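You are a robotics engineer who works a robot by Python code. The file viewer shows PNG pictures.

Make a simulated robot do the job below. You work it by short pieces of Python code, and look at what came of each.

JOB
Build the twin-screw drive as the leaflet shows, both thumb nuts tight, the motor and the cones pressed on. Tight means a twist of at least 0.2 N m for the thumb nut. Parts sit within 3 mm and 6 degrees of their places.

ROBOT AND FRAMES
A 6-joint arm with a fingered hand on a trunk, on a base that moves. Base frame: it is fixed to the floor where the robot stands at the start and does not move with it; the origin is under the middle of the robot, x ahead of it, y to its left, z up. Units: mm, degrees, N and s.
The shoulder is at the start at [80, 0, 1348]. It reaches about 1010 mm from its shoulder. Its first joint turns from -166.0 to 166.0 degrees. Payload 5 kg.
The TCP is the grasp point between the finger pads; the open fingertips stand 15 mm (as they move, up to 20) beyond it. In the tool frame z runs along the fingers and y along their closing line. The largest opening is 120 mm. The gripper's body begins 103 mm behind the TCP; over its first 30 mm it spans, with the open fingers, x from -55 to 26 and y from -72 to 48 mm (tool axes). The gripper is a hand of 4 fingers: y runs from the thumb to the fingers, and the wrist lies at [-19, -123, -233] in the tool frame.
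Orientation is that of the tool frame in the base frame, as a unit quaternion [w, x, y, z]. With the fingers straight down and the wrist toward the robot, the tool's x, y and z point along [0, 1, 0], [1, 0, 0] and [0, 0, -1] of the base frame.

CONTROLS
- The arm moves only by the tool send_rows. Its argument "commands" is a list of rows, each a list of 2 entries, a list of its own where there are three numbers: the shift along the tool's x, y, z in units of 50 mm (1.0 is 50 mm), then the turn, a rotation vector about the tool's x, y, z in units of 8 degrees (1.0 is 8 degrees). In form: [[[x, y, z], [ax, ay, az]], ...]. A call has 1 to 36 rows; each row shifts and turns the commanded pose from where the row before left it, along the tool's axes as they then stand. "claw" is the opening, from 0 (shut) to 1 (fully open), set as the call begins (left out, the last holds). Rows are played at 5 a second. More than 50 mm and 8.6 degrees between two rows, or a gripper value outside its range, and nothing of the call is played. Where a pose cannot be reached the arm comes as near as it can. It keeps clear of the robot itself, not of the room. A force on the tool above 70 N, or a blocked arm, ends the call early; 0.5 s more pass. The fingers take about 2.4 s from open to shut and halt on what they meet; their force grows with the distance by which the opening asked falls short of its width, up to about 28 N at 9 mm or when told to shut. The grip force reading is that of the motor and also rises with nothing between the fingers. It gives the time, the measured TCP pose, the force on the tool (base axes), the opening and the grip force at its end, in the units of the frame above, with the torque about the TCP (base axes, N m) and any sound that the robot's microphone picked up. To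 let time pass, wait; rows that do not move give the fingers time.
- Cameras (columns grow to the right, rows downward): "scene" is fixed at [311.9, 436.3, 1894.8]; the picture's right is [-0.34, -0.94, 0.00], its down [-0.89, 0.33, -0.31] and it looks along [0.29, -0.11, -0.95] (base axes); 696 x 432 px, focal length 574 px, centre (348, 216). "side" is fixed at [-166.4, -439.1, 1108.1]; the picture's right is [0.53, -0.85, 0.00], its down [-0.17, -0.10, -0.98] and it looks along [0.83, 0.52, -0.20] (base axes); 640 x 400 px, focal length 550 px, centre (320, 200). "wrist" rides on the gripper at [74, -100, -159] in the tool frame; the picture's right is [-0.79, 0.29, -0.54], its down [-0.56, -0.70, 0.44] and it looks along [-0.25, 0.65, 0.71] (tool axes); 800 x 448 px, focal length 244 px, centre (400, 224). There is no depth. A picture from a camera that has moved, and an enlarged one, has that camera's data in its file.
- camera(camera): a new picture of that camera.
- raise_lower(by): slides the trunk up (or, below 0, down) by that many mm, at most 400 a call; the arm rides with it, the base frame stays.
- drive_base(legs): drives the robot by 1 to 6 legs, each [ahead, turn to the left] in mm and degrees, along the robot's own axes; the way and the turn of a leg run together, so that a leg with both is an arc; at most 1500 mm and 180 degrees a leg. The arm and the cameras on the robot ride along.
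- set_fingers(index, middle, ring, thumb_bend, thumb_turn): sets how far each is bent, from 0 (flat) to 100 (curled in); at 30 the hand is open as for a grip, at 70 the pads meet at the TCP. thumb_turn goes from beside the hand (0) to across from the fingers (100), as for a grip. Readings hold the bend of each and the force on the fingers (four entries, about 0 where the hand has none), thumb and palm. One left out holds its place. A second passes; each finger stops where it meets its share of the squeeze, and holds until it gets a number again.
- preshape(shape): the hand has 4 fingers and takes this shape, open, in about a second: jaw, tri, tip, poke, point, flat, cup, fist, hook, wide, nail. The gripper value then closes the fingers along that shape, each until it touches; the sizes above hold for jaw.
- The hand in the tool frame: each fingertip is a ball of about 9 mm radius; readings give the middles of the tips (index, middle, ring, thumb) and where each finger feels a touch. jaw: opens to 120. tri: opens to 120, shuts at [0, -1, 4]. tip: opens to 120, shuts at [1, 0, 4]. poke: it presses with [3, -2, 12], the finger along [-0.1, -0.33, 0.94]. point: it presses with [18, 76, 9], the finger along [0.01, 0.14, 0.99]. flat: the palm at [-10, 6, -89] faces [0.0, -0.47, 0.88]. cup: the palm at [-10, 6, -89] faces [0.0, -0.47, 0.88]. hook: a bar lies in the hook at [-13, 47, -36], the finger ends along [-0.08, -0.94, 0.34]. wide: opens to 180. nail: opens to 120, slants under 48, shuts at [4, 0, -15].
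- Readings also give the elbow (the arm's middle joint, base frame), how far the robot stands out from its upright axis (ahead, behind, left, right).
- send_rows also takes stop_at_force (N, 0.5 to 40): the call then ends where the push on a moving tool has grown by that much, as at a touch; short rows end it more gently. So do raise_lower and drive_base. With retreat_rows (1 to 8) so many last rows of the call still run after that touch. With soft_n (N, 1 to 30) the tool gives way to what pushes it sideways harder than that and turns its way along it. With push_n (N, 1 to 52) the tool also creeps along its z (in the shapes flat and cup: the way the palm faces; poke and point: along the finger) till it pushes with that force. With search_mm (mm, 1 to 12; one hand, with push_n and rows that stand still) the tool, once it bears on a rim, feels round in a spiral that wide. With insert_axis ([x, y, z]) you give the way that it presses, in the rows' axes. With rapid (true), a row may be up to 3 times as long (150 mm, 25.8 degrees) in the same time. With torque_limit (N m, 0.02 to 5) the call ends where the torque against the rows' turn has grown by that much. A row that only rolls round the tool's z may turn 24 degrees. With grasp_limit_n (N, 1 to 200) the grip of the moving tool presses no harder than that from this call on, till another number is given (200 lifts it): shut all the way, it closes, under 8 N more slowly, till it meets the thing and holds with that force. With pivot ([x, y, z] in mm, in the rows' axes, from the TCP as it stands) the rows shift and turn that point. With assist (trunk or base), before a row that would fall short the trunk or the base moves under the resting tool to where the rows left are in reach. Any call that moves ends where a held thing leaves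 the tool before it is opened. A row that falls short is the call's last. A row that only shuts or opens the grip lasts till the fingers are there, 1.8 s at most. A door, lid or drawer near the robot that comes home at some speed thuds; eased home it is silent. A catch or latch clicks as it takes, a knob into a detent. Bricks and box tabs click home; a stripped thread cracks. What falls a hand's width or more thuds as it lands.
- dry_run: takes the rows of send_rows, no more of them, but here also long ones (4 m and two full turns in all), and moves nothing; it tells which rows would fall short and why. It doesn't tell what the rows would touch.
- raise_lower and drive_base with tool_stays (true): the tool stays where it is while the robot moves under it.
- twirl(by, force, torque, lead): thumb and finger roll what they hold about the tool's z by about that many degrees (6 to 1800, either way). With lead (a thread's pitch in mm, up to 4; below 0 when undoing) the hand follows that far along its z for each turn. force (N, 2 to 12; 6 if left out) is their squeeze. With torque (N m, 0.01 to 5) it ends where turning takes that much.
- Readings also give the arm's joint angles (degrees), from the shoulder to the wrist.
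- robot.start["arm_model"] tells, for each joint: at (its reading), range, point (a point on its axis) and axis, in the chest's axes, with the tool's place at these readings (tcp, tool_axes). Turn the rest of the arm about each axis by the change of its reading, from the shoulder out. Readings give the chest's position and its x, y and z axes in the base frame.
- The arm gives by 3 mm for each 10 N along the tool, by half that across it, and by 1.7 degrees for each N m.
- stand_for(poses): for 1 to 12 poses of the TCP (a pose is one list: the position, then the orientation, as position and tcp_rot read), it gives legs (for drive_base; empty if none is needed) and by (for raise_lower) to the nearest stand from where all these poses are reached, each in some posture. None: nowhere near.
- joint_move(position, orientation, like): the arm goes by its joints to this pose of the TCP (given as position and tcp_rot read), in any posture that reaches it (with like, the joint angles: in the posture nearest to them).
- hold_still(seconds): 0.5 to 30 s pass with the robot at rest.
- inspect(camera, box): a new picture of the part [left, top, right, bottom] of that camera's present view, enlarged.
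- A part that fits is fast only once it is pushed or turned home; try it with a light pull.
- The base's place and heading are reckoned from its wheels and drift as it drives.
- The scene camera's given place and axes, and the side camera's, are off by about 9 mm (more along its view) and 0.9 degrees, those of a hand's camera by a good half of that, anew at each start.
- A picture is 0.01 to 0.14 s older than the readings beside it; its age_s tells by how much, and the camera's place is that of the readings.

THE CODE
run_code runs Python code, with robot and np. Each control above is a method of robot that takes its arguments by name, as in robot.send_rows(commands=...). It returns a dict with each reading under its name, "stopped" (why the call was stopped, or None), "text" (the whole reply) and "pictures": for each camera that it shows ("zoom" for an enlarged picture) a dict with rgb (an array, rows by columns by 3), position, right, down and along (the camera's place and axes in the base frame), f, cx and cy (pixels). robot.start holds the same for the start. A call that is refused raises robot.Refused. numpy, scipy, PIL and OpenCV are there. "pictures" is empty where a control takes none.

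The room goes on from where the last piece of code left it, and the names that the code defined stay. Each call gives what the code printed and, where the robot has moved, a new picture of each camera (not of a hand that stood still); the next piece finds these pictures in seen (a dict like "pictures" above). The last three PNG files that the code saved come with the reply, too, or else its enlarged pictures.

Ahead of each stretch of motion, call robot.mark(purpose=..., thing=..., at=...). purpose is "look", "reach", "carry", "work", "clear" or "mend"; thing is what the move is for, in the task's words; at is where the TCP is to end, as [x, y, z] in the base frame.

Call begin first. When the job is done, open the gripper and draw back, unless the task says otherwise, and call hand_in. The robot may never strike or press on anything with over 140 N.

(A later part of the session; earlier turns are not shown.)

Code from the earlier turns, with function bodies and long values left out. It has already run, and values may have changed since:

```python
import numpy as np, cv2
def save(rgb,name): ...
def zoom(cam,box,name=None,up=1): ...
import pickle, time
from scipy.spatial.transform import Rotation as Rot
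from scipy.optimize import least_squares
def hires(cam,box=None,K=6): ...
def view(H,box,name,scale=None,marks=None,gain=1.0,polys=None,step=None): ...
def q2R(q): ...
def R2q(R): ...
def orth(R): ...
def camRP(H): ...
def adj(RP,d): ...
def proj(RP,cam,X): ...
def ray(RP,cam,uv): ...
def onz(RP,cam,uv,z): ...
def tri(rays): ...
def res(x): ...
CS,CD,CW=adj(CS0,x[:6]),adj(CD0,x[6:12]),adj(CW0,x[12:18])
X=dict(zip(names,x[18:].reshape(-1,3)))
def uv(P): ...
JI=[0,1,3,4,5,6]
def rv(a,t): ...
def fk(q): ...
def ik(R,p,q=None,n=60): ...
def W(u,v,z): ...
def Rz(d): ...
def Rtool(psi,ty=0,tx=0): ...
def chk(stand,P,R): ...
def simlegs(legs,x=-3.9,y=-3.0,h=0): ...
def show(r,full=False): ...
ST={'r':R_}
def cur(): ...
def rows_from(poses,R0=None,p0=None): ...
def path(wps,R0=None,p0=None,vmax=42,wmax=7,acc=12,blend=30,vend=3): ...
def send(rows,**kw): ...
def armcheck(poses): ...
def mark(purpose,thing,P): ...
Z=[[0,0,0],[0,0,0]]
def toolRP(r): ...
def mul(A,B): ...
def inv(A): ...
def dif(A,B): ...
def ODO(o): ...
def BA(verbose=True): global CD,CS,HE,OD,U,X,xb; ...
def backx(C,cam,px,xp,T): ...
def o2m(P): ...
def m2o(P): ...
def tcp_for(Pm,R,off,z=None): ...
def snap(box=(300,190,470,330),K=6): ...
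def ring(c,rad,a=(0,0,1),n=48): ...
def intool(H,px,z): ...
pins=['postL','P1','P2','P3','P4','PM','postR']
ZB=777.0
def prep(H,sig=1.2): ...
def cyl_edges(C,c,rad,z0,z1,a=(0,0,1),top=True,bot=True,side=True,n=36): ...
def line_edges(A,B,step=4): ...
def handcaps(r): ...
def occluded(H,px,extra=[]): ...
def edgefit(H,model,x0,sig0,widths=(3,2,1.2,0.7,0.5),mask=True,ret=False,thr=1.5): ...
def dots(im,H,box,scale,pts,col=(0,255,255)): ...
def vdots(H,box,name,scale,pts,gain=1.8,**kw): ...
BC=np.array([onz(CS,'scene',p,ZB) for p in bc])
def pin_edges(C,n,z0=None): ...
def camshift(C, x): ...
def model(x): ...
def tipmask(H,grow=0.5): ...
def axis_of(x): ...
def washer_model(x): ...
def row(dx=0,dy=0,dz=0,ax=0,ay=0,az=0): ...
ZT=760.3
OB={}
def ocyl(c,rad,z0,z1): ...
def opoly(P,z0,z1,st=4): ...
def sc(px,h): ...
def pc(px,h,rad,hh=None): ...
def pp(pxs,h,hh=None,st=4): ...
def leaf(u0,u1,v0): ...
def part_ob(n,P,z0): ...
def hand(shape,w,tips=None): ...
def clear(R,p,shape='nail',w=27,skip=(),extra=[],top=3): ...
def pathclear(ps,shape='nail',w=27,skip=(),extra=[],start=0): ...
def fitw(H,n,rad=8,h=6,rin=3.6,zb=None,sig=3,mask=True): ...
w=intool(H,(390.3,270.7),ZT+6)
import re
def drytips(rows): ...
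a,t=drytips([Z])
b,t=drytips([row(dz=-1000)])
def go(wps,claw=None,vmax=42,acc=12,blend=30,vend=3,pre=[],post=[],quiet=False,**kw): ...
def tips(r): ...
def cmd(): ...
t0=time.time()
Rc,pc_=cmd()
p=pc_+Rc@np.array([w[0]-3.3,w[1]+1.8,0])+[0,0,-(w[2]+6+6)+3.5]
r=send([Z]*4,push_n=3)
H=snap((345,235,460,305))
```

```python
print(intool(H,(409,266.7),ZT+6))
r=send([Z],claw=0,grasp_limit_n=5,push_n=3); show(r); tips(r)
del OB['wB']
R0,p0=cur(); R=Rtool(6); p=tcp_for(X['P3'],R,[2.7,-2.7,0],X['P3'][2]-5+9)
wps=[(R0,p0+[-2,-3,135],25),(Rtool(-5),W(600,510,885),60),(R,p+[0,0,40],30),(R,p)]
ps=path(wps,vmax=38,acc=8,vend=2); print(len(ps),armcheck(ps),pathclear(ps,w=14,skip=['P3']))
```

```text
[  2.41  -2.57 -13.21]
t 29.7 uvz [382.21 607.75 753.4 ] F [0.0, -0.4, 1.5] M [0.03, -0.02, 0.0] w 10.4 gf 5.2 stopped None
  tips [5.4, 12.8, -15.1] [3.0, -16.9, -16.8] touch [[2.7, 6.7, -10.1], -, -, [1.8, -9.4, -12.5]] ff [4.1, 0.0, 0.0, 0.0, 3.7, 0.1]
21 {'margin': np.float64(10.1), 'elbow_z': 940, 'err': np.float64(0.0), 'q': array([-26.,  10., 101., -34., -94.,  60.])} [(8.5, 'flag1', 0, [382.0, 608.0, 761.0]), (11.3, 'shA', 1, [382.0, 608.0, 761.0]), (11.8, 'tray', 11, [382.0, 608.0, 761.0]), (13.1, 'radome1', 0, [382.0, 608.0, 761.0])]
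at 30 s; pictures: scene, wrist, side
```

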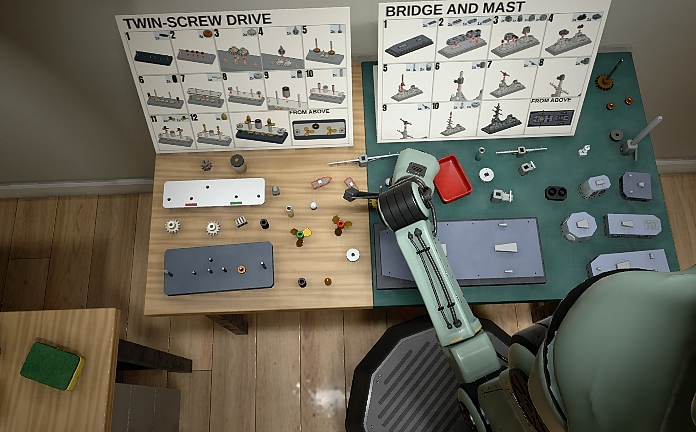

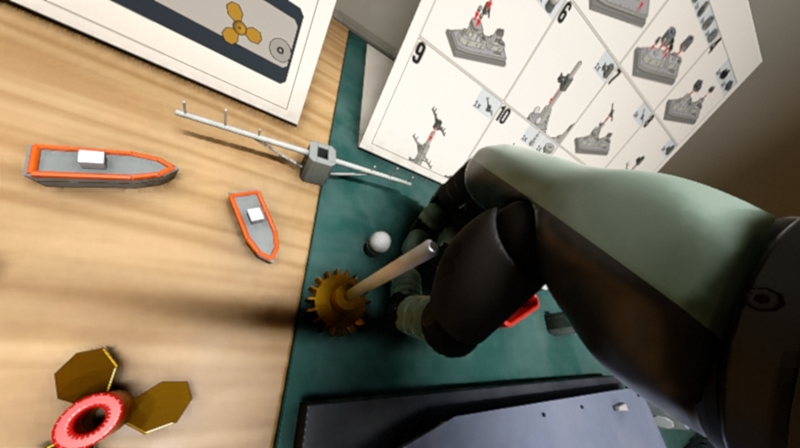

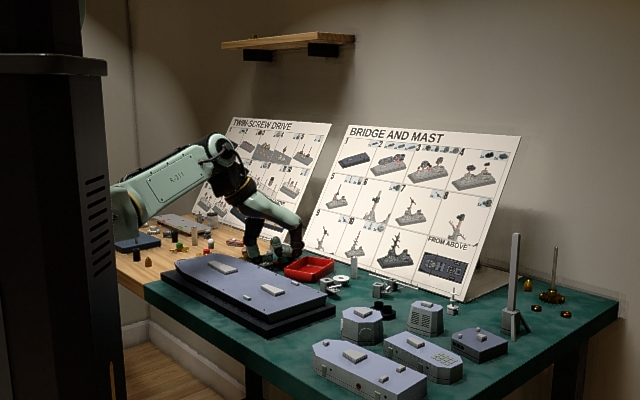

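```python
mark('carry','washer',p-[0,0,31])
r=go(wps,vmax=38,acc=8,vend=2); tips(r)
LOG=[]
def locate(vis,name='a.png',box=(230,90,480,400),more=None,outline=True):
    H=snap(box,K=5)
    def model(x):
        C=camshift(H['C'],x); E=[]
        for n in vis: E+=pin_edges(C,n,z0=PZ.get(n))
        if more: E+=more(C)
        if outline:
            for i in range(8): E+=line_edges(BC[i],BC[(i+1)%8],5)
        return C,E
    xc=edgefit(H,model,np.zeros(6),np.array([2,2,2,.3,.3,.3]),widths=(4,3,2,1.2,.7,.5)); H['C2']=camshift(H['C'],xc); H['Tm']=mul(H['C2'],inv(HE))
    H['cmd']=cmd(); LOG.append((H['cmd'],H['T'],H['Tm'])); print('  true-cmd',dif(mul(OD,H['cmd']),H['Tm']))
    if name: vdots(H,list(box),name,3.4,H['dots'])
    return H
def tl(H,P): return H['Tm'][0].T@(np.asarray(P)-H['Tm'][1])
PZ={'P4':ZB+6}
H=locate(pins[:-1]); print('pin in tool',tl(H,X['P3']))
def heldw(name='b.png'):
    Hw=snap((360,235,450,305))
    xw=edgefit(Hw,washer_model,[2.6,-2.6,-5.5,0,0],np.array([2,2,0.5,1,1]),widths=(2.5,2,1.2,.7,.5),mask=tipmask(Hw))
    vdots(Hw,[385,250,425,285],name,16,Hw['all'],gain=2.2); return xw
xw=heldw()
def sideview(H,x,rad=8,h=6,name='c.png',box=[105,200,150,240],more=[]):
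    D=hires('side',box); T=H['Tm']; a=axis_of(x)
    view(D,box,name,min(18,900/(box[3]-box[1])),gain=2.2,polys=[proj(CD,'side',ring(T[1]+T[0]@(np.array(x[:3])+a*z),rad,T[0]@a)) for z in (0,h)]+more); return D
D=sideview(H,xw)
```

```text
t 34.4 uvz [743.83 441.78 803.  ] F [-0.4, 0.0, -0.4] M [-0.01, 0.0, 0.04] w 8.0 gf 5.1 stopped None
  rows 21 err [-0.26  0.05 -0.26] [ 0.34  0.13 -0.06] {'margin': np.float64(10.1), 'elbow_z': 940, 'err': np.float64(0.0), 'q': array([-26.,  10., 101., -34., -94.,  60.])}
  tips [4.6, 13.1, -14.0] [3.6, -17.4, -16.3] touch [[1.6, 5.7, -8.0], -, -, [1.6, -10.0, -7.2]] ff [3.7, 0.0, 0.0, 0.0, 3.7, 0.0]
  fit n=268/358 med 0.10 px x [ 0.7   0.9  -0.34 -0.54 -0.34  0.01] sd [0.04 0.02 0.06 0.04 0.05 0.03]
  true-cmd [ 1.19  0.19  0.92 -0.27 -0.15  0.09]
pin in tool [ 1.5  -2.75  2.95]
  fit n=46/96 med 0.11 px x [ 2.19 -2.78 -5.45  1.78 -0.84] sd [0.23 0.36 0.45 0.98 1.44]
at 34 s; pictures: scene, wrist, side, a.png, b.png, c.png
```

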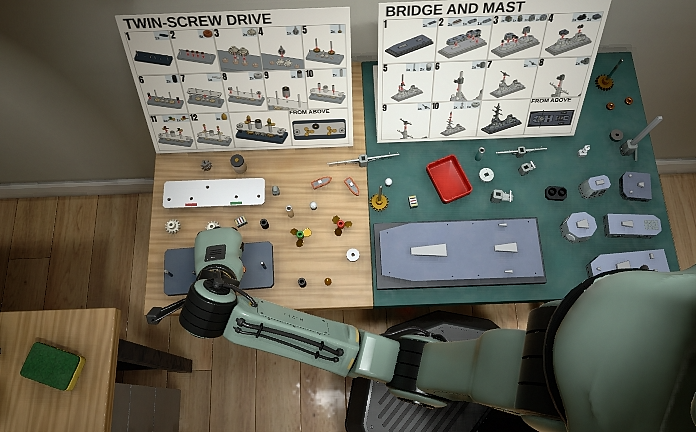

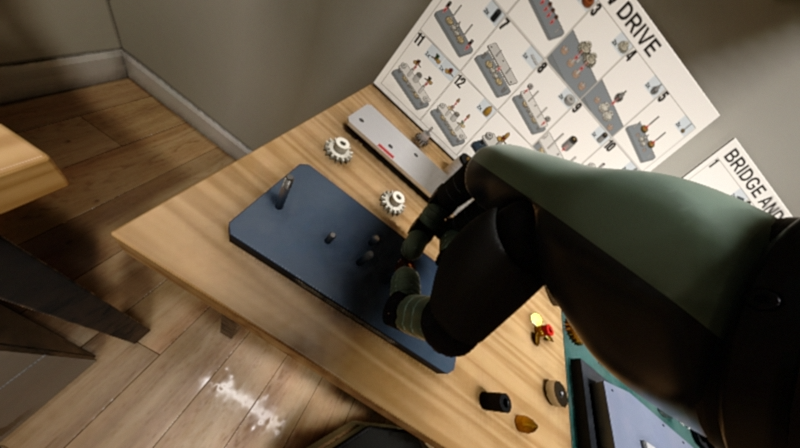

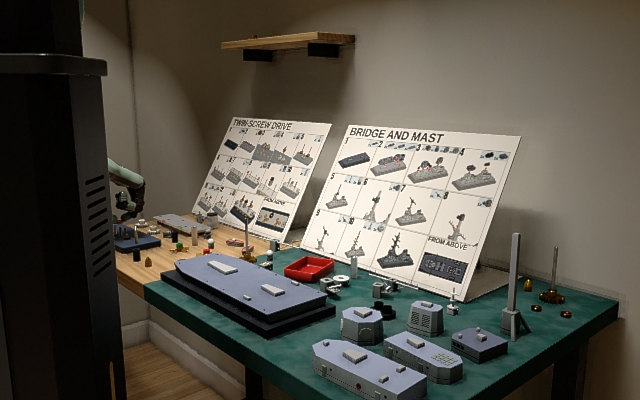

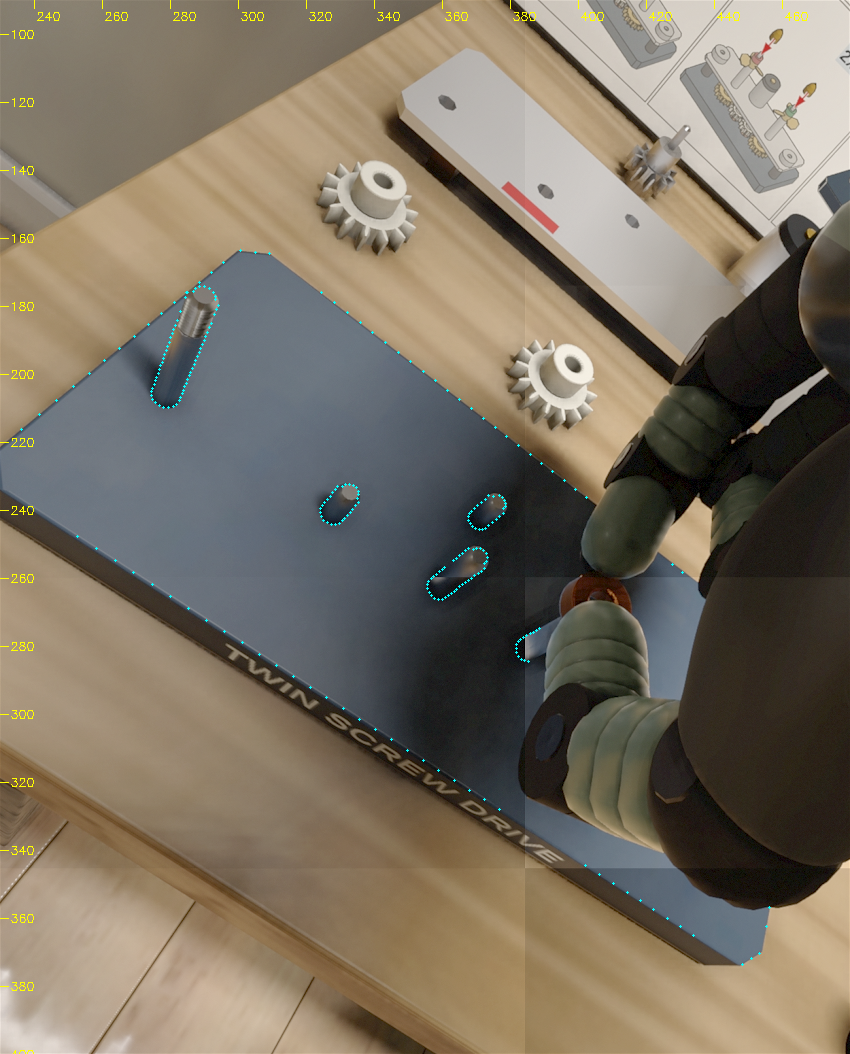

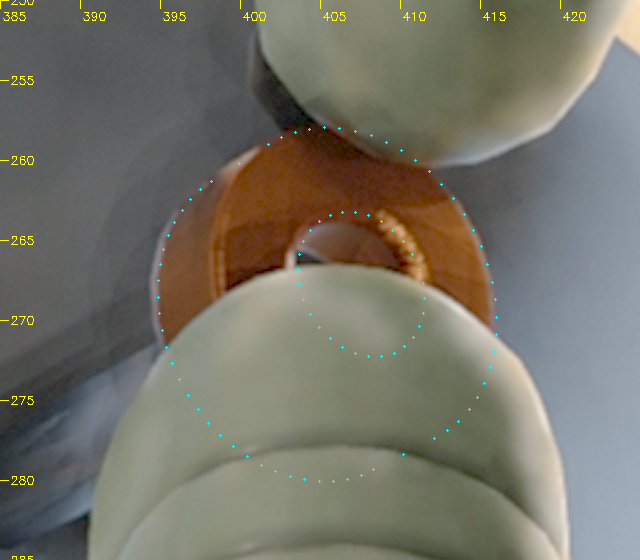

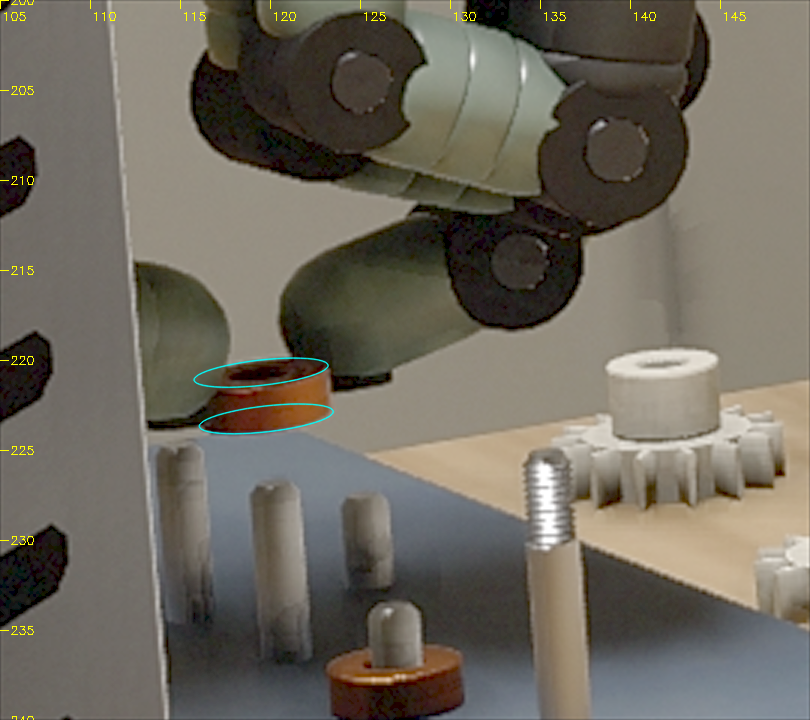

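```python
def lower(H,tgt,held,depth,step=3.5,force=2.5,extra=[],**kw):
    """tgt: map point (pin top); held: tool point that is to go over it; depth: how far below tgt it is to go"""
    t=tl(H,tgt); dn=H['Tm'][0].T@np.array([0,0,-1.]); d=t-np.array(held[:3]); gap=d@dn; lat=d-dn*gap; L=gap+depth
    n=int(np.ceil(L/step)); rows=[row(*(lat+dn*min(2,gap/3)))]+[row(*(dn*(L-min(2,gap/3))/n))]*n
    print('  lateral',lat,'gap',round(gap,1),'rows',len(rows)); pA=cur()[1]
    r=send(rows+extra,stop_at_force=force,**kw); show(r); tips(r); print('  went',round(pA[2]-cur()[1][2],1),'of',round(L,1)); return r
r=lower(H,X['P3'],[2.3,-2.8,-5.4],22.3)
D=hires('side',[105,200,150,245]); view(D,[105,210,150,245],'b.png',16,gain=2.2);
```

```text
lateral [-0.82  0.09  0.  ] gap 8.4 rows 10
t 36.7 uvz [743.1  442.12 772.4 ] F [-0.6, -0.3, 0.5] M [0.0, -0.02, 0.0] w 8.0 gf 4.6 stopped None
  tips [4.6, 13.1, -14.0] [3.6, -17.4, -16.3] touch [[1.7, 6.1, -8.1], -, -, [0.9, -9.8, -7.7]] ff [4.0, 0.0, 0.0, 0.1, 4.0, 0.0]
  went 30.6 of 30.7
at 37 s; pictures: scene, wrist, side, b.png
```

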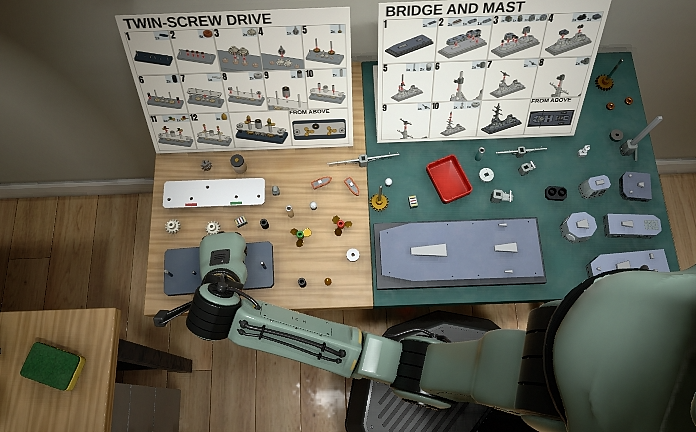

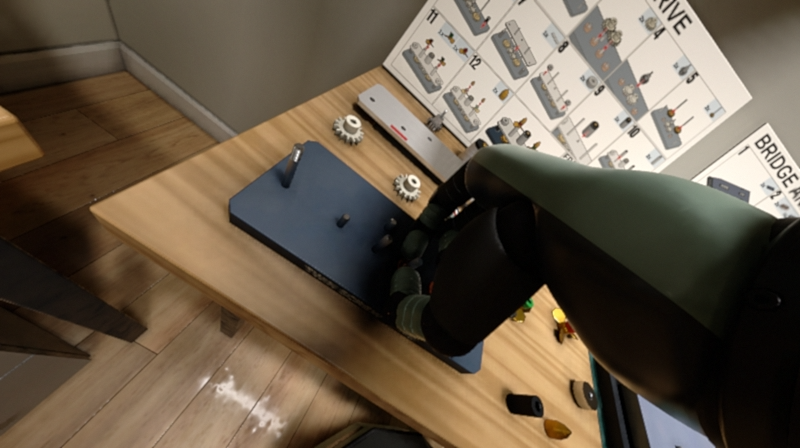

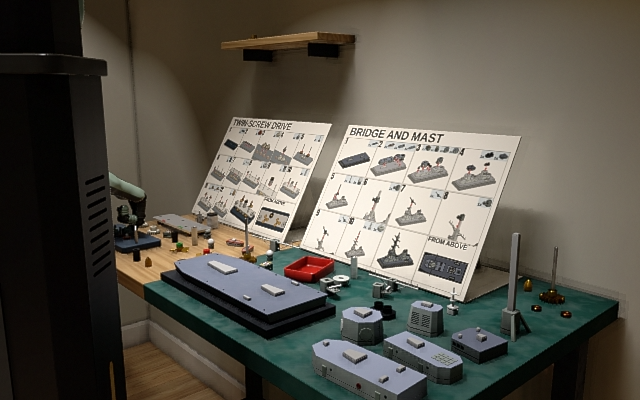

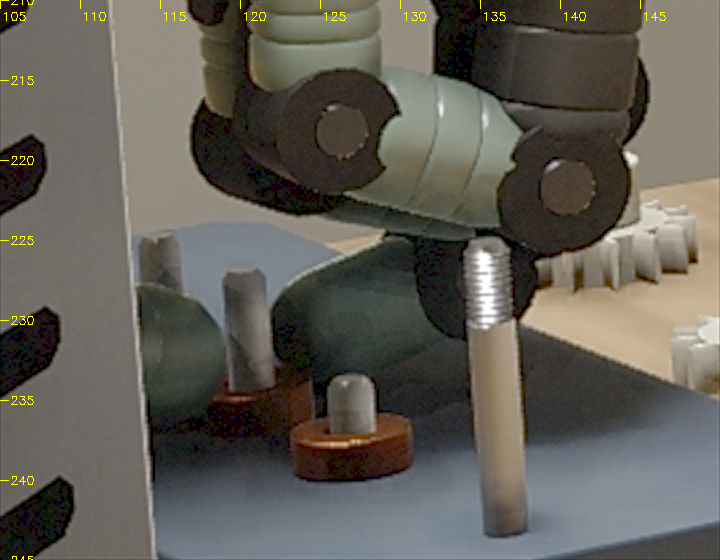

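```python
OB['wB']=part_ob('wB',X['P3'],ZB); PZ['P3']=ZB+6
def armclear(ps):
    r=ST['r']; Rc=orth(np.array(r['chest axes']).T); c=np.array(r['chest position']); q=np.array(r['joint angles'])[JI]; best=(999,'')
    for R,p in ps:
        q,e,pts=ik(Rc.T@R,Rc.T@(p-c),q); el=o2m(Rc@pts[2]+c); f0=o2m(Rc@pts[3]+c); wr=o2m(Rc@pts[4]+c)
        for n in ('mast','leafR','leafL','shA','shB','b1','b3'):
            if n not in OB: continue
            for a,b,rad in ((f0,wr,52),(el,f0,72)):
                d=b-a; t=np.clip((OB[n]-a)@d/(d@d),0,1); m=np.linalg.norm(OB[n]-a-t[:,None]*d,axis=1).min()-rad
                if m<best[0]: best=(round(float(m),1),n,uv(p).round(0).tolist())
    return best
def plan(wps,shape='nail',w=27,skip=(),extra=[],**kw):
    ps=path(wps,**kw); print('plan',len(ps),armcheck(ps),'\n ',pathclear(ps,shape,w,skip,extra),'\n  arm',armclear(ps)); return ps
for psi in (-8,-4,0,4):
    R=Rtool(psi); p=tcp_for(X['wD'],R,[3.3,-1.8,0],754); print(psi,clear(R,p,skip=['wD'],top=4),armcheck([(R,p)]))
R0,p0=cur(); R=Rtool(-2); p=tcp_for(X['wD'],R,[3.3,-1.8,0],800)
wps=[(R0,p0+[0,0,70],35),(Rtool(0),W(450,570,915),80),(Rtool(-2),W(60,690,950),60),(R,p+[0,0,140],40),(R,p)]
ps=plan(wps,skip=['base','wB','P3','wD'],vmax=48,acc=12,vend=2)
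```

```text
-8 [(12.0, 'mast', 15), (20.5, 'shB', 4), (22.6, 'wC', 0), (31.5, 'nutB', 1)] {'margin': np.float64(42.7), 'elbow_z': 1059, 'err': np.float64(0.0), 'q': array([ 89.,  40.,  45.,  24., -55., -43.])}
-4 [(16.1, 'mast', 15), (17.9, 'shB', 4), (24.1, 'wC', 0), (33.5, 'nutB', 1)] {'margin': np.float64(39.6), 'elbow_z': 1068, 'err': np.float64(0.0), 'q': array([ 90.,  41.,  42.,  27., -55., -48.])}
0 [(15.3, 'shB', 4), (19.0, 'mast', 18), (25.7, 'wC', 0), (35.7, 'nutB', 1)] {'margin': np.float64(35.9), 'elbow_z': 1078, 'err': np.float64(0.0), 'q': array([ 90.,  43.,  38.,  30., -56., -54.])}
4 [(12.8, 'shB', 4), (14.3, 'mast', 17), (27.1, 'wC', 0), (38.2, 'nutB', 1)] {'margin': np.float64(31.2), 'elbow_z': 1091, 'err': np.float64(0.0), 'q': array([ 91.,  46.,  33.,  32., -56., -60.])}
plan 29 {'margin': np.float64(8.1), 'elbow_z': 940, 'err': np.float64(0.0), 'q': array([ 90.,  40.,  51.,  26., -64., -46.])} 
  [(15.2, 'PM', 3, [743.0, 442.0, 784.0]), (23.2, 'wA', 0, [743.0, 442.0, 784.0]), (23.3, 'P2', 0, [743.0, 442.0, 784.0]), (24.1, 'P4', 6, [743.0, 442.0, 784.0])] 
  arm (75.9, 'mast', [-124.0, 788.0, 800.0])
at 37 s; pictures: none, as the robot has not moved
```

```python
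mark('clear','washer',p0+[0,0,40])
r=send([Z],claw=26/120); show(r)
mark('reach','washer',p-[0,0,46])
r=go(wps,vmax=48,acc=12,vend=2)
H=snap((150,100,620,448),K=4)
view(H,[150,100,620,448],'a.png',2.9,gain=1.8,marks=[proj(H['C'],'wrist',X[n]) for n in ('wC','wD','shB','nutB','mast','coneB','tc')]);
D=hires('side',[480,180,640,330],K=4); view(D,[480,180,640,330],'b.png',6,gain=2.0);
```

```text
t 38.2 uvz [742.97 442.05 772.2 ] F [0.0, 0.1, 0.3] M [0.0, 0.0, -0.04] w 25.6 gf 0.1 stopped None
t 44.3 uvz [-125.35  787.56  798.2 ] F [-0.8, -0.1, 0.2] M [0.0, 0.0, -0.01] w 25.6 gf 0.1 stopped None
  rows 29 err [-0.51 -1.15 -1.8 ] [ 0.03  0.16 -0.15] {'margin': np.float64(8.1), 'elbow_z': 940, 'err': np.float64(0.0), 'q': array([ 90.,  40.,  51.,  26., -64., -46.])}
at 44 s; pictures: scene, wrist, side, a.png, b.png
```

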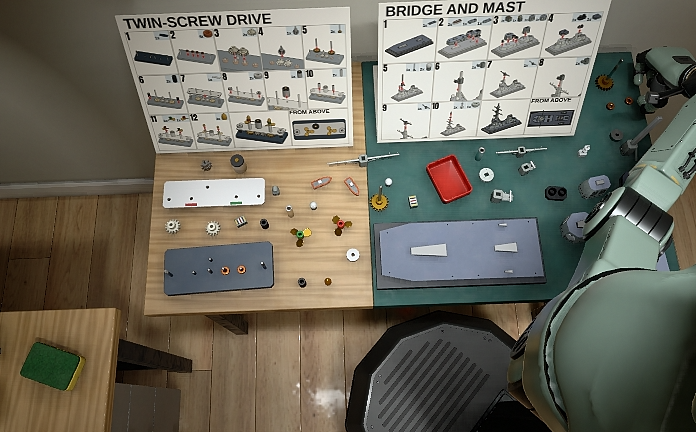

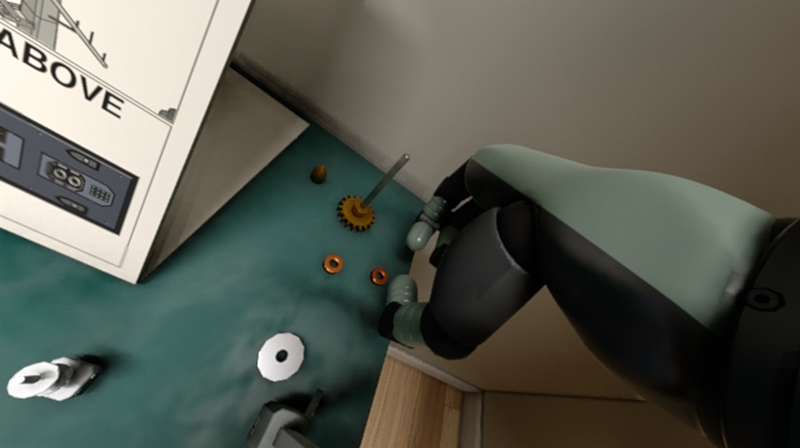

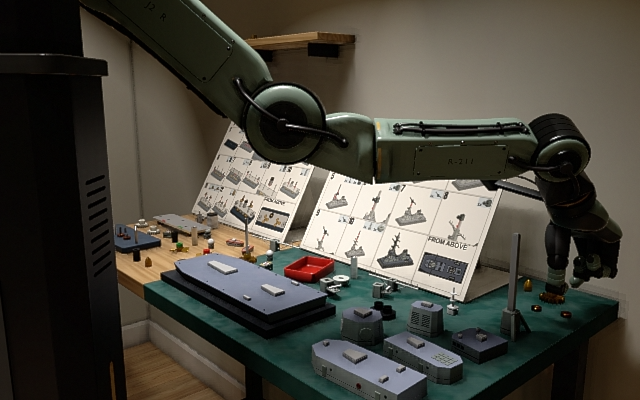

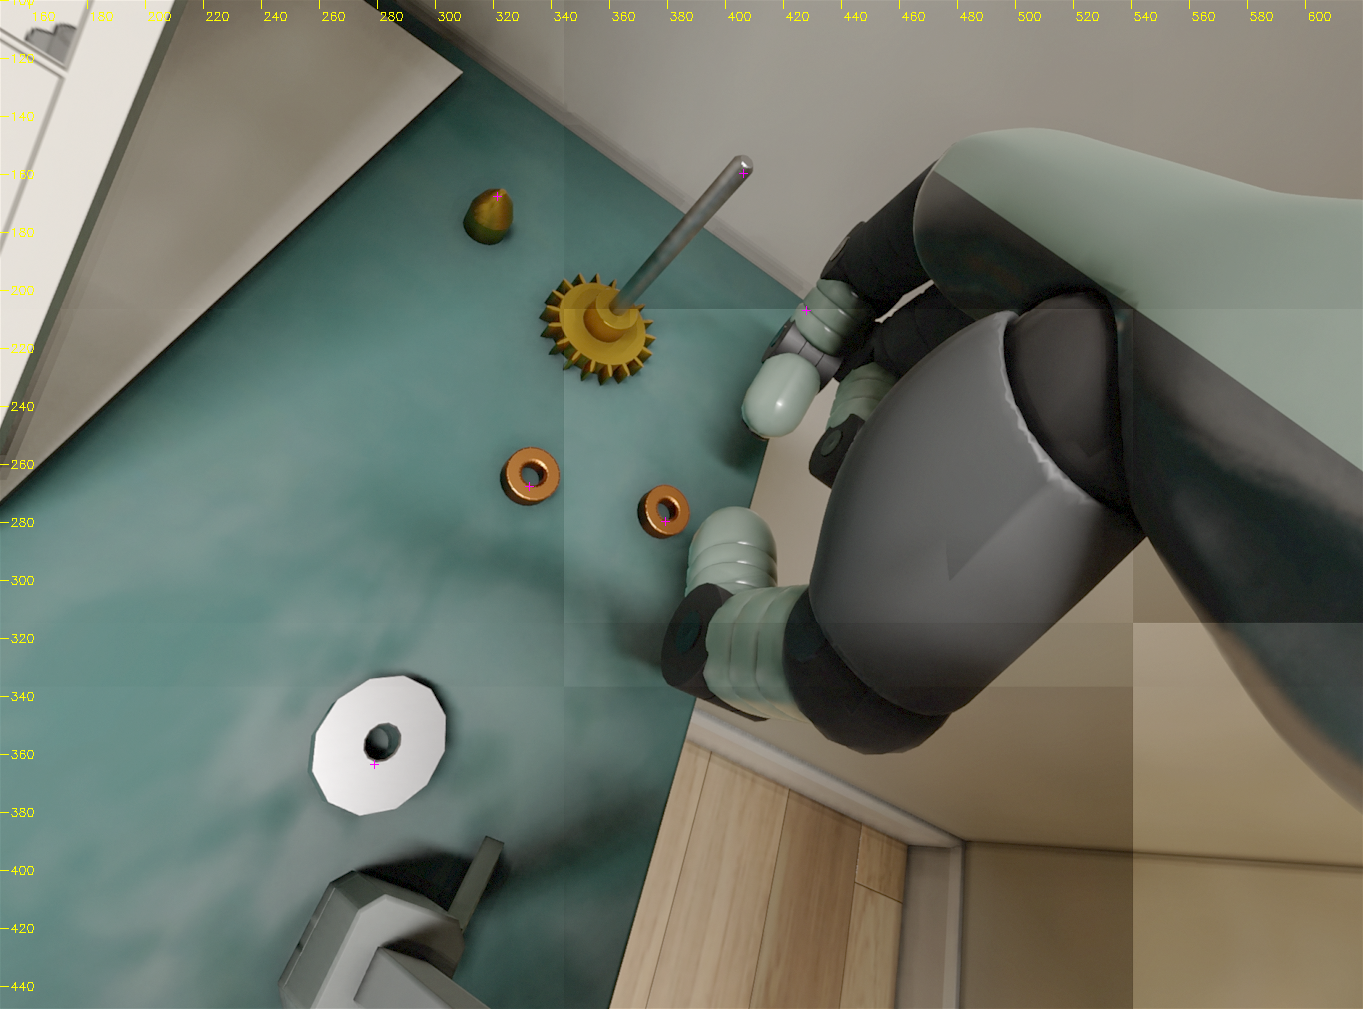

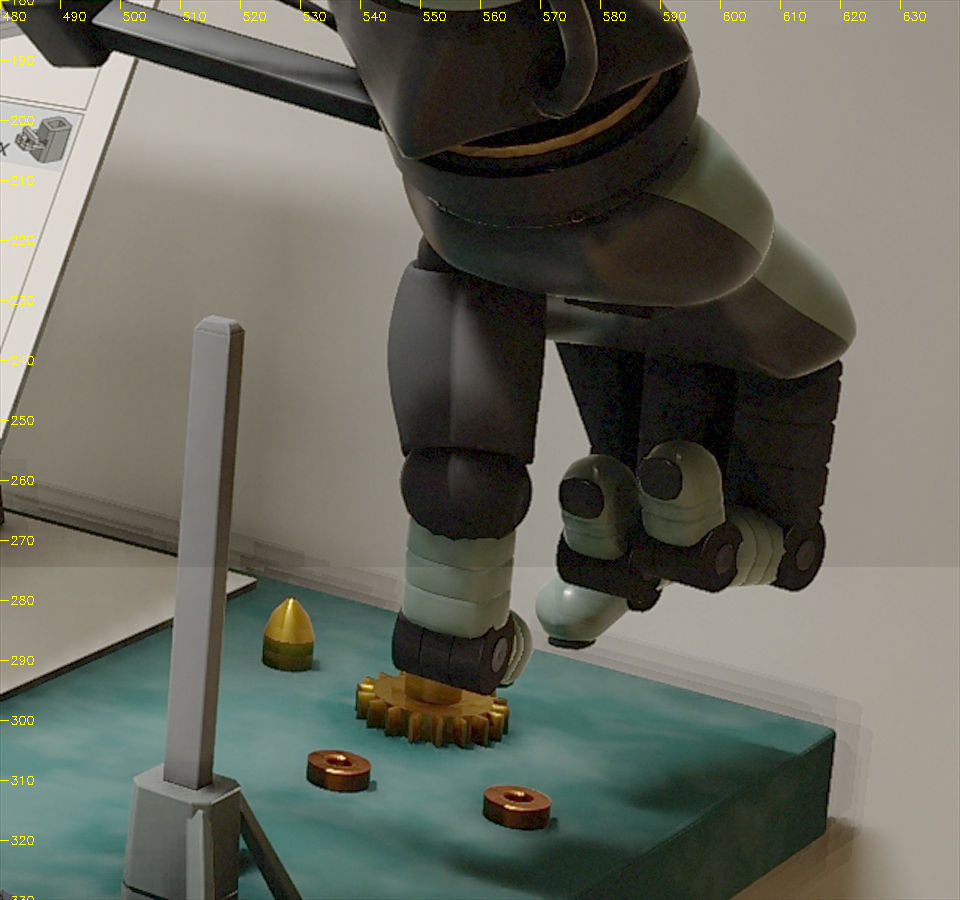

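```python
def pnp(H,obs,sig=(4,4,3,.3,.3,.3)):
    def res(x):
        C=camshift(H['C'],x); return np.r_[((proj(C,'wrist',np.array([X[n] for n in obs]))-np.array(list(obs.values())))/0.25).ravel(),x/np.array(sig)]
    s=least_squares(res,np.zeros(6)); H['C2']=camshift(H['C'],s.x); H['Tm']=mul(H['C2'],inv(HE)); print('  pnp',s.x,(s.fun[:-6]*.25).round(1)); return H
pnp(H,dict(wC=(333.8,263.1),wD=(380.0,275.5),nutB=(281.9,355.9),shB=(406.9,156.5)))
print('coneB',uv(X['coneB']),uv(tri([ray(H['C2'],'wrist',(323.4,165.5)),ray(CD,'side',(528.5,279.6))])))
H['cmd']=cmd(); LOG.append((H['cmd'],H['T'],H['Tm']))
print('wD in tool',tl(H,X['wD']),'wC',tl(H,X['wC']),'mast',tl(H,X['mast']),'shB',tl(H,X['shB']))
def refitOD():
    global OD
    def res(o): return np.concatenate([(mul(ODO(o),c)[1]-t[1])[:2] for c,_,t in LOG])
    s=least_squares(res,np.zeros(3)); OD=ODO(s.x); print('OD',s.x,s.fun.reshape(-1,2))
refitOD()
for c,T,t in LOG: print(uv(t[1]).round(0),dif(mul(OD,c),t))
```

```text
pnp [-4.2   0.59  0.5  -0.05  0.17 -0.01] [ 0.   0.1 -0.1  0.1  0.  -0.1  0.  -0.1]
coneB [-20.74 848.85 780.33] [-21.36 847.98 780.75]
wD in tool [ 5.18  2.97 32.12] wC [46.98 -9.84 32.18] mast [  29.63 -115.19 -109.21] shB [ 52.01  47.78 -54.95]
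OD [-1.13  4.09 -0.05] [[ 0.06 -0.74]
 [-0.06  0.74]]
[748. 440. 802.] [ 0.72 -0.2   0.92 -0.27 -0.15 -0.25]
[-121.  785.  799.] [-0.68  0.3   1.42  0.31 -0.08 -0.22]
at 44 s; pictures: scene, wrist, side
```

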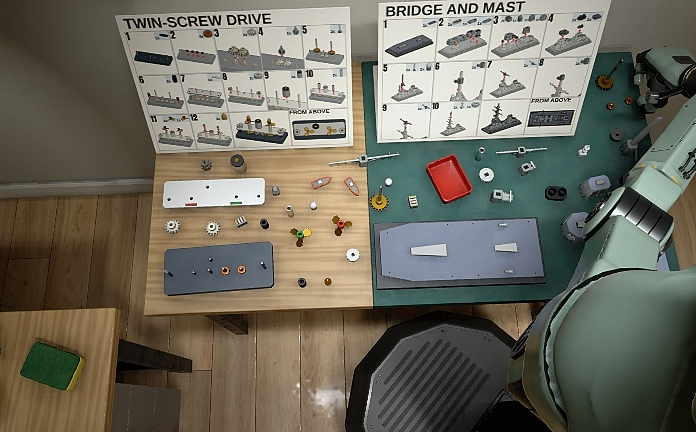

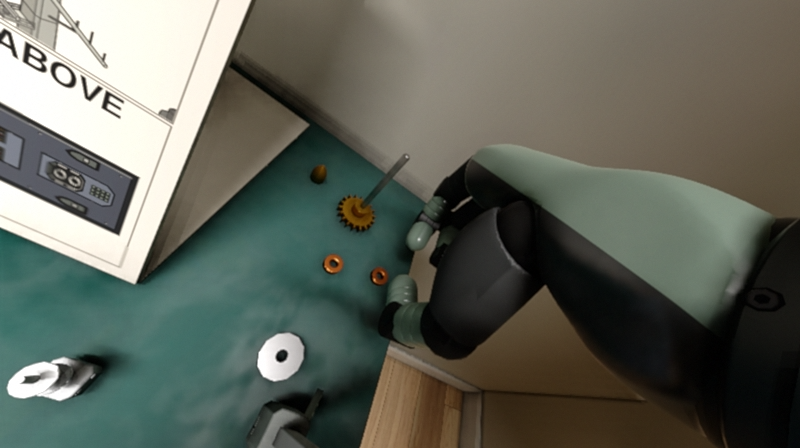

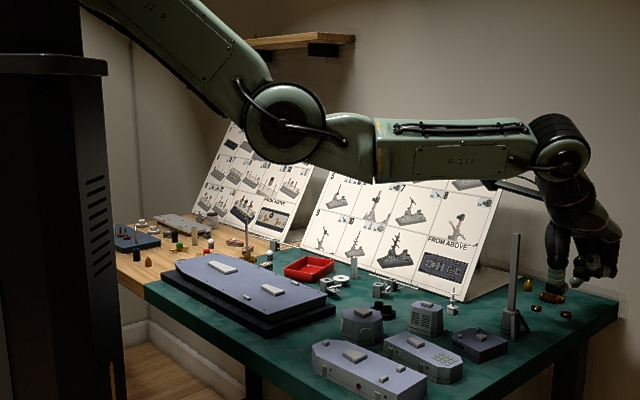

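```python
def rel(H,off,Pm,R=None):
    """commanded TCP position that brings tool point off to map point Pm (R: new commanded orientation)"""
    Rc,pc_=H['cmd']; T=H['Tm']; off=np.array(off,float); d=OD[0].T@(np.asarray(Pm)-(T[1]+T[0]@off))
    return pc_+Rc@off+d-(Rc if R is None else R)@off
def at(n,z): return np.array([X[n][0],X[n][1],z])
p=rel(H,[3.2,-1.8,-6],at('wD',ZT+3),R)
r=go([(R,p+[0,0,22],12),(R,p)],vmax=14,acc=7,vend=2)
r=send([Z]*4,push_n=3); show(r); tips(r)
H=snap((345,235,460,305)); w=fitw(H,'wD',mask=tipmask(H),sig=2); print(w); vdots(H,[370,240,440,295],'a.png',12,H['all'],marks=[proj(HE,'wrist',[3.2,-1.8,-12])]);
```

```text
t 45.8 uvz [-121.27  792.88  759.3 ] F [0.2, -0.7, -0.2] M [0.02, 0.03, 0.01] w 25.6 gf 0.1 stopped None
  rows 6 err [0.78 0.26 0.58] [0.03 0.16 0.01] {'margin': np.float64(38.2), 'elbow_z': 1063, 'err': np.float64(0.0), 'q': array([ 90.,  42.,  40.,  28., -56., -51.])}
t 46.8 uvz [-123.08  793.14  754.9 ] F [-0.4, -0.8, -0.3] M [-0.01, 0.01, -0.01] w 25.7 gf 0.1 stopped None
  tips [3.5, 21.5, -14.1] [2.4, -22.7, -15.8] touch None ff [0.2, 0.0, 0.0, 0.1, 0.0, 0.1]
  fit n=80/96 med 0.08 px x [-0.52 -2.04] sd [0.03 0.03]
[ 1.6  -1.96 -5.62]
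at 47 s; pictures: scene, wrist, side, a.png
```

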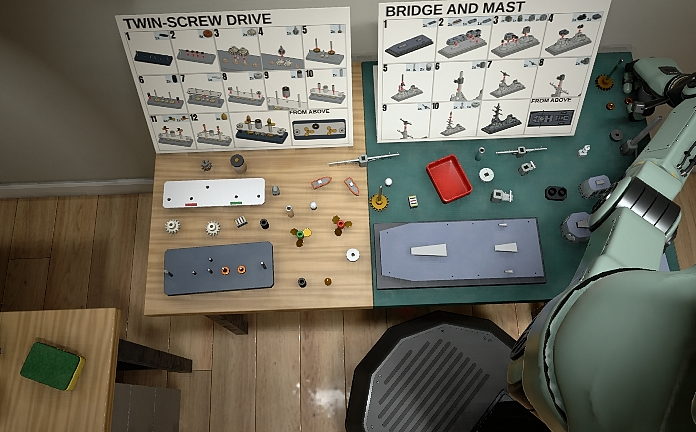

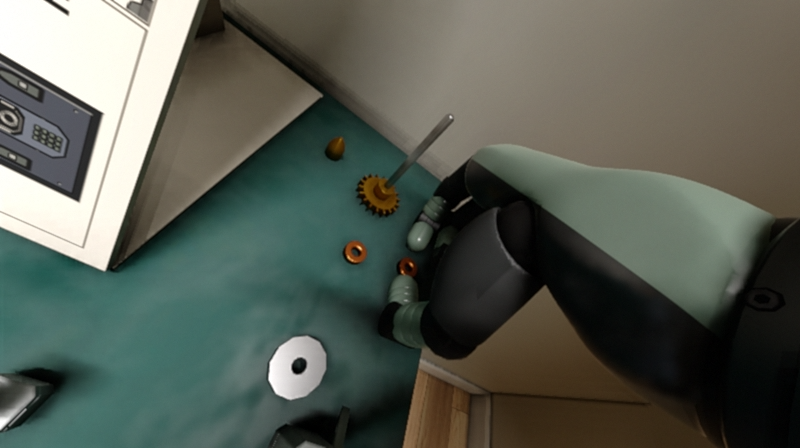

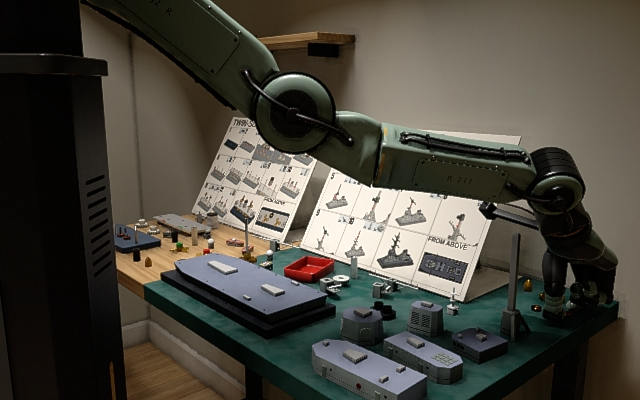

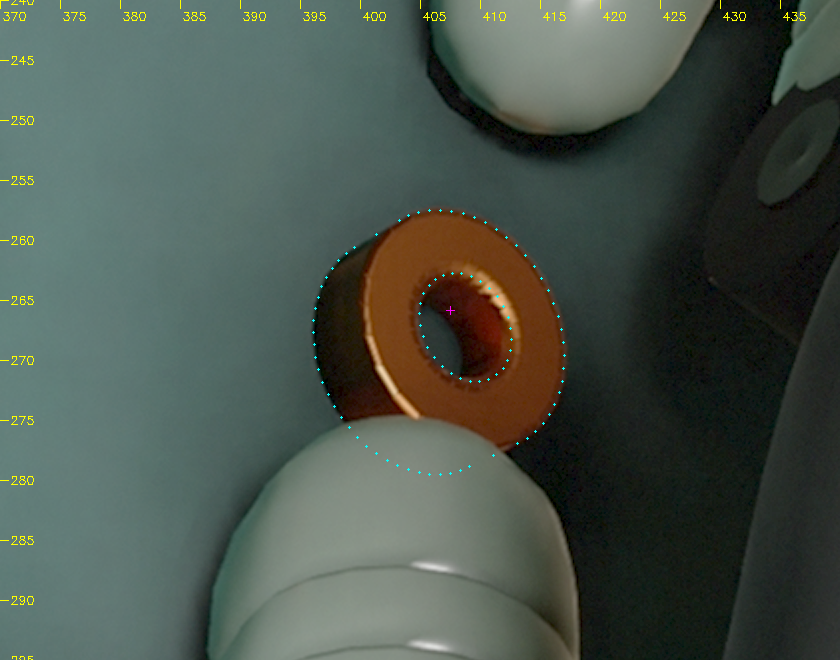

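```python
r=send([row(dx=-1.2),Z],push_n=3); show(r); tips(r)
r=send([Z],claw=0,grasp_limit_n=5,push_n=3); show(r); tips(r)
del OB['wD']
R0,p0=cur(); R=Rtool(44); p=tcp_for(X['P2'],R,[2.4,-2.8,0],X['P2'][2]-5+9+1)
wps=[(R0,p0+[0,0,185],40),(Rtool(0),W(70,690,950),60),(Rtool(22),W(480,560,910),80),(R,p+[0,0,50],35),(R,p)]
ps=plan(wps,w=14,skip=['P2'],vmax=45,acc=8,vend=2)
```

```text
t 47.5 uvz [-123.02  793.33  753.6 ] F [0.6, 0.6, 3.2] M [0.0, -0.05, 0.0] w 26.1 gf 0.0 stopped None
  tips [4.1, 21.8, -15.0] [2.4, -22.7, -15.8] touch [[9.1, 15.4, -5.8], -, -, [0.4, -18.4, -6.1]] ff [2.6, 0.1, 0.1, 0.0, 0.5, 0.1]
t 48.2 uvz [-123.43  793.35  753.5 ] F [-0.3, 0.3, 1.9] M [0.04, -0.06, -0.01] w 17.0 gf 0.0 stopped None
  tips [5.0, 15.2, -14.6] [3.0, -18.1, -16.7] touch [[10.1, 9.9, -7.0], -, -, [2.9, -17.5, -7.3]] ff [2.3, 0.0, 0.1, 0.0, 0.2, 0.1]
plan 33 {'margin': np.float64(8.6), 'elbow_z': 940, 'err': np.float64(0.0), 'q': array([-19.,   7., 104., -14., -77.,  21.])} 
  [(17.9, 'P3', 0, [774.0, 441.0, 804.0]), (21.7, 'shB', 4, [-123.0, 793.0, 761.0]), (22.6, 'mast', 15, [-123.0, 793.0, 761.0]), (24.1, 'PM', 3, [774.0, 441.0, 804.0])] 
  arm (42.3, 'mast', [-123.0, 793.0, 761.0])
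at 48 s; pictures: scene, wrist, side
```

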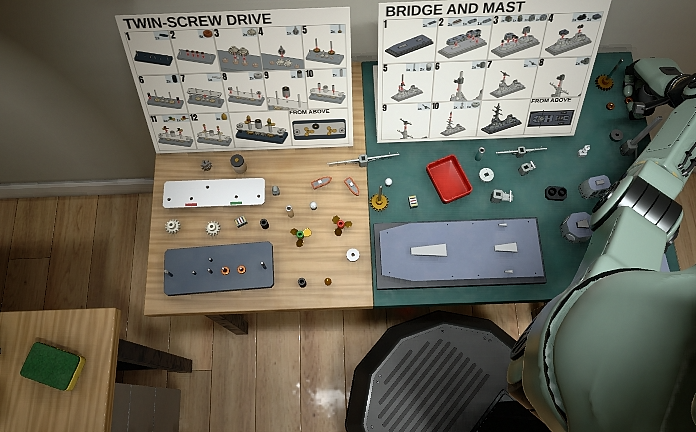

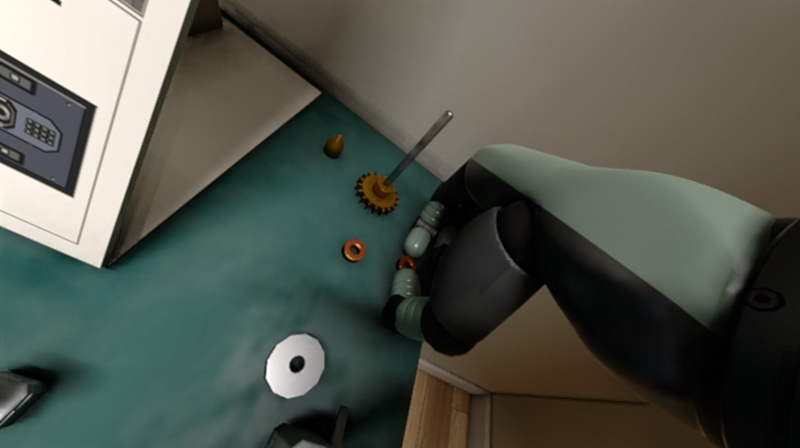

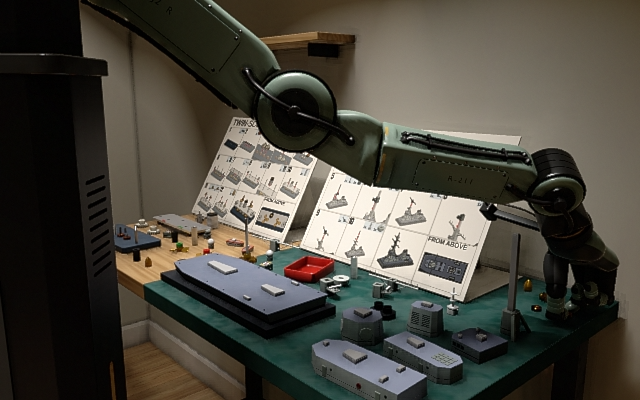

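```python
r=send([Z,Z],claw=0,grasp_limit_n=5,push_n=3); show(r); tips(r)
```

```text
t 49.1 uvz [-123.59  793.19  752.6 ] F [0.2, 0.2, 1.5] M [0.0, -0.01, -0.02] w 11.7 gf 5.4 stopped None
  tips [5.5, 13.1, -14.3] [3.3, -16.8, -17.3] touch [[4.4, 8.3, -10.0], -, -, [3.0, -9.9, -11.7]] ff [4.3, 0.1, 0.0, 0.0, 3.2, 0.0]
at 49 s; pictures: scene, wrist, side
```

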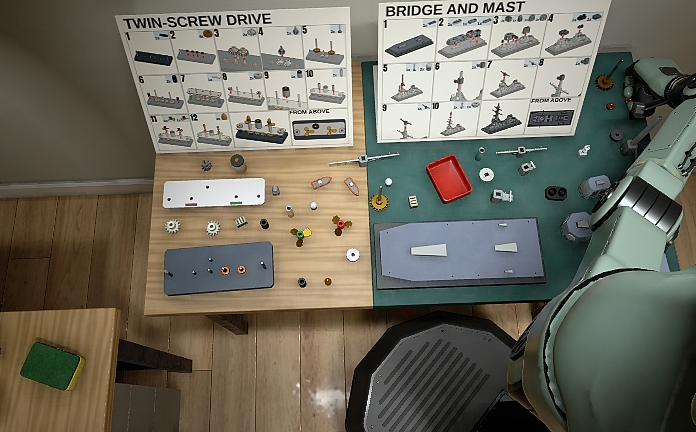

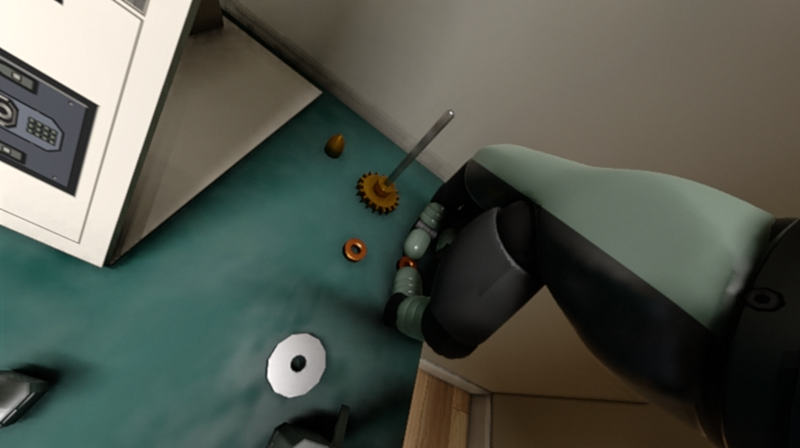

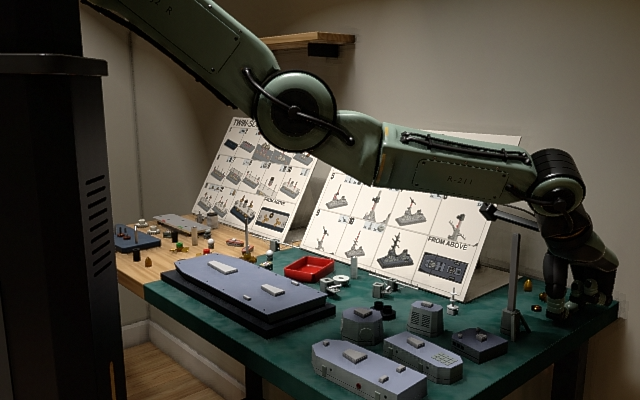

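```python
mark('carry','washer',p-[0,0,31])
r=go(wps,vmax=45,acc=8,vend=2); tips(r)
H=locate(['postL','P1','P2','PM']); print('pin in tool',tl(H,X['P2']))
xw=heldw(); D=sideview(H,xw)
```

```text
t 56.2 uvz [776.13 441.52 803.7 ] F [-0.9, 0.5, -0.1] M [0.02, 0.01, -0.02] w 7.7 gf 4.6 stopped None
  rows 33 err [ 1.04  1.88 -0.51] [-0.08 -0.35 -0.05] {'margin': np.float64(8.6), 'elbow_z': 940, 'err': np.float64(0.0), 'q': array([-19.,   7., 104., -14., -77.,  21.])}
  tips [5.1, 10.4, -15.7] [2.7, -16.9, -15.0] touch [[1.6, 5.1, -7.3], -, -, [0.6, -9.9, -6.3]] ff [3.6, 0.1, 0.0, 0.0, 3.7, 0.1]
  fit n=183/298 med 0.10 px x [ 0.6   0.63 -1.01 -0.24 -0.21  0.29] sd [0.07 0.05 0.13 0.05 0.09 0.04]
  true-cmd [ 0.81  1.51  1.76 -0.36 -0.48 -0.3 ]
pin in tool [ 1.47 -4.74  3.09]
  fit n=46/96 med 0.10 px x [ 3.87 -3.62 -5.4   9.57  0.28] sd [0.2  0.34 0.45 1.13 0.97]
at 56 s; pictures: scene, wrist, side, a.png, b.png, c.png
```

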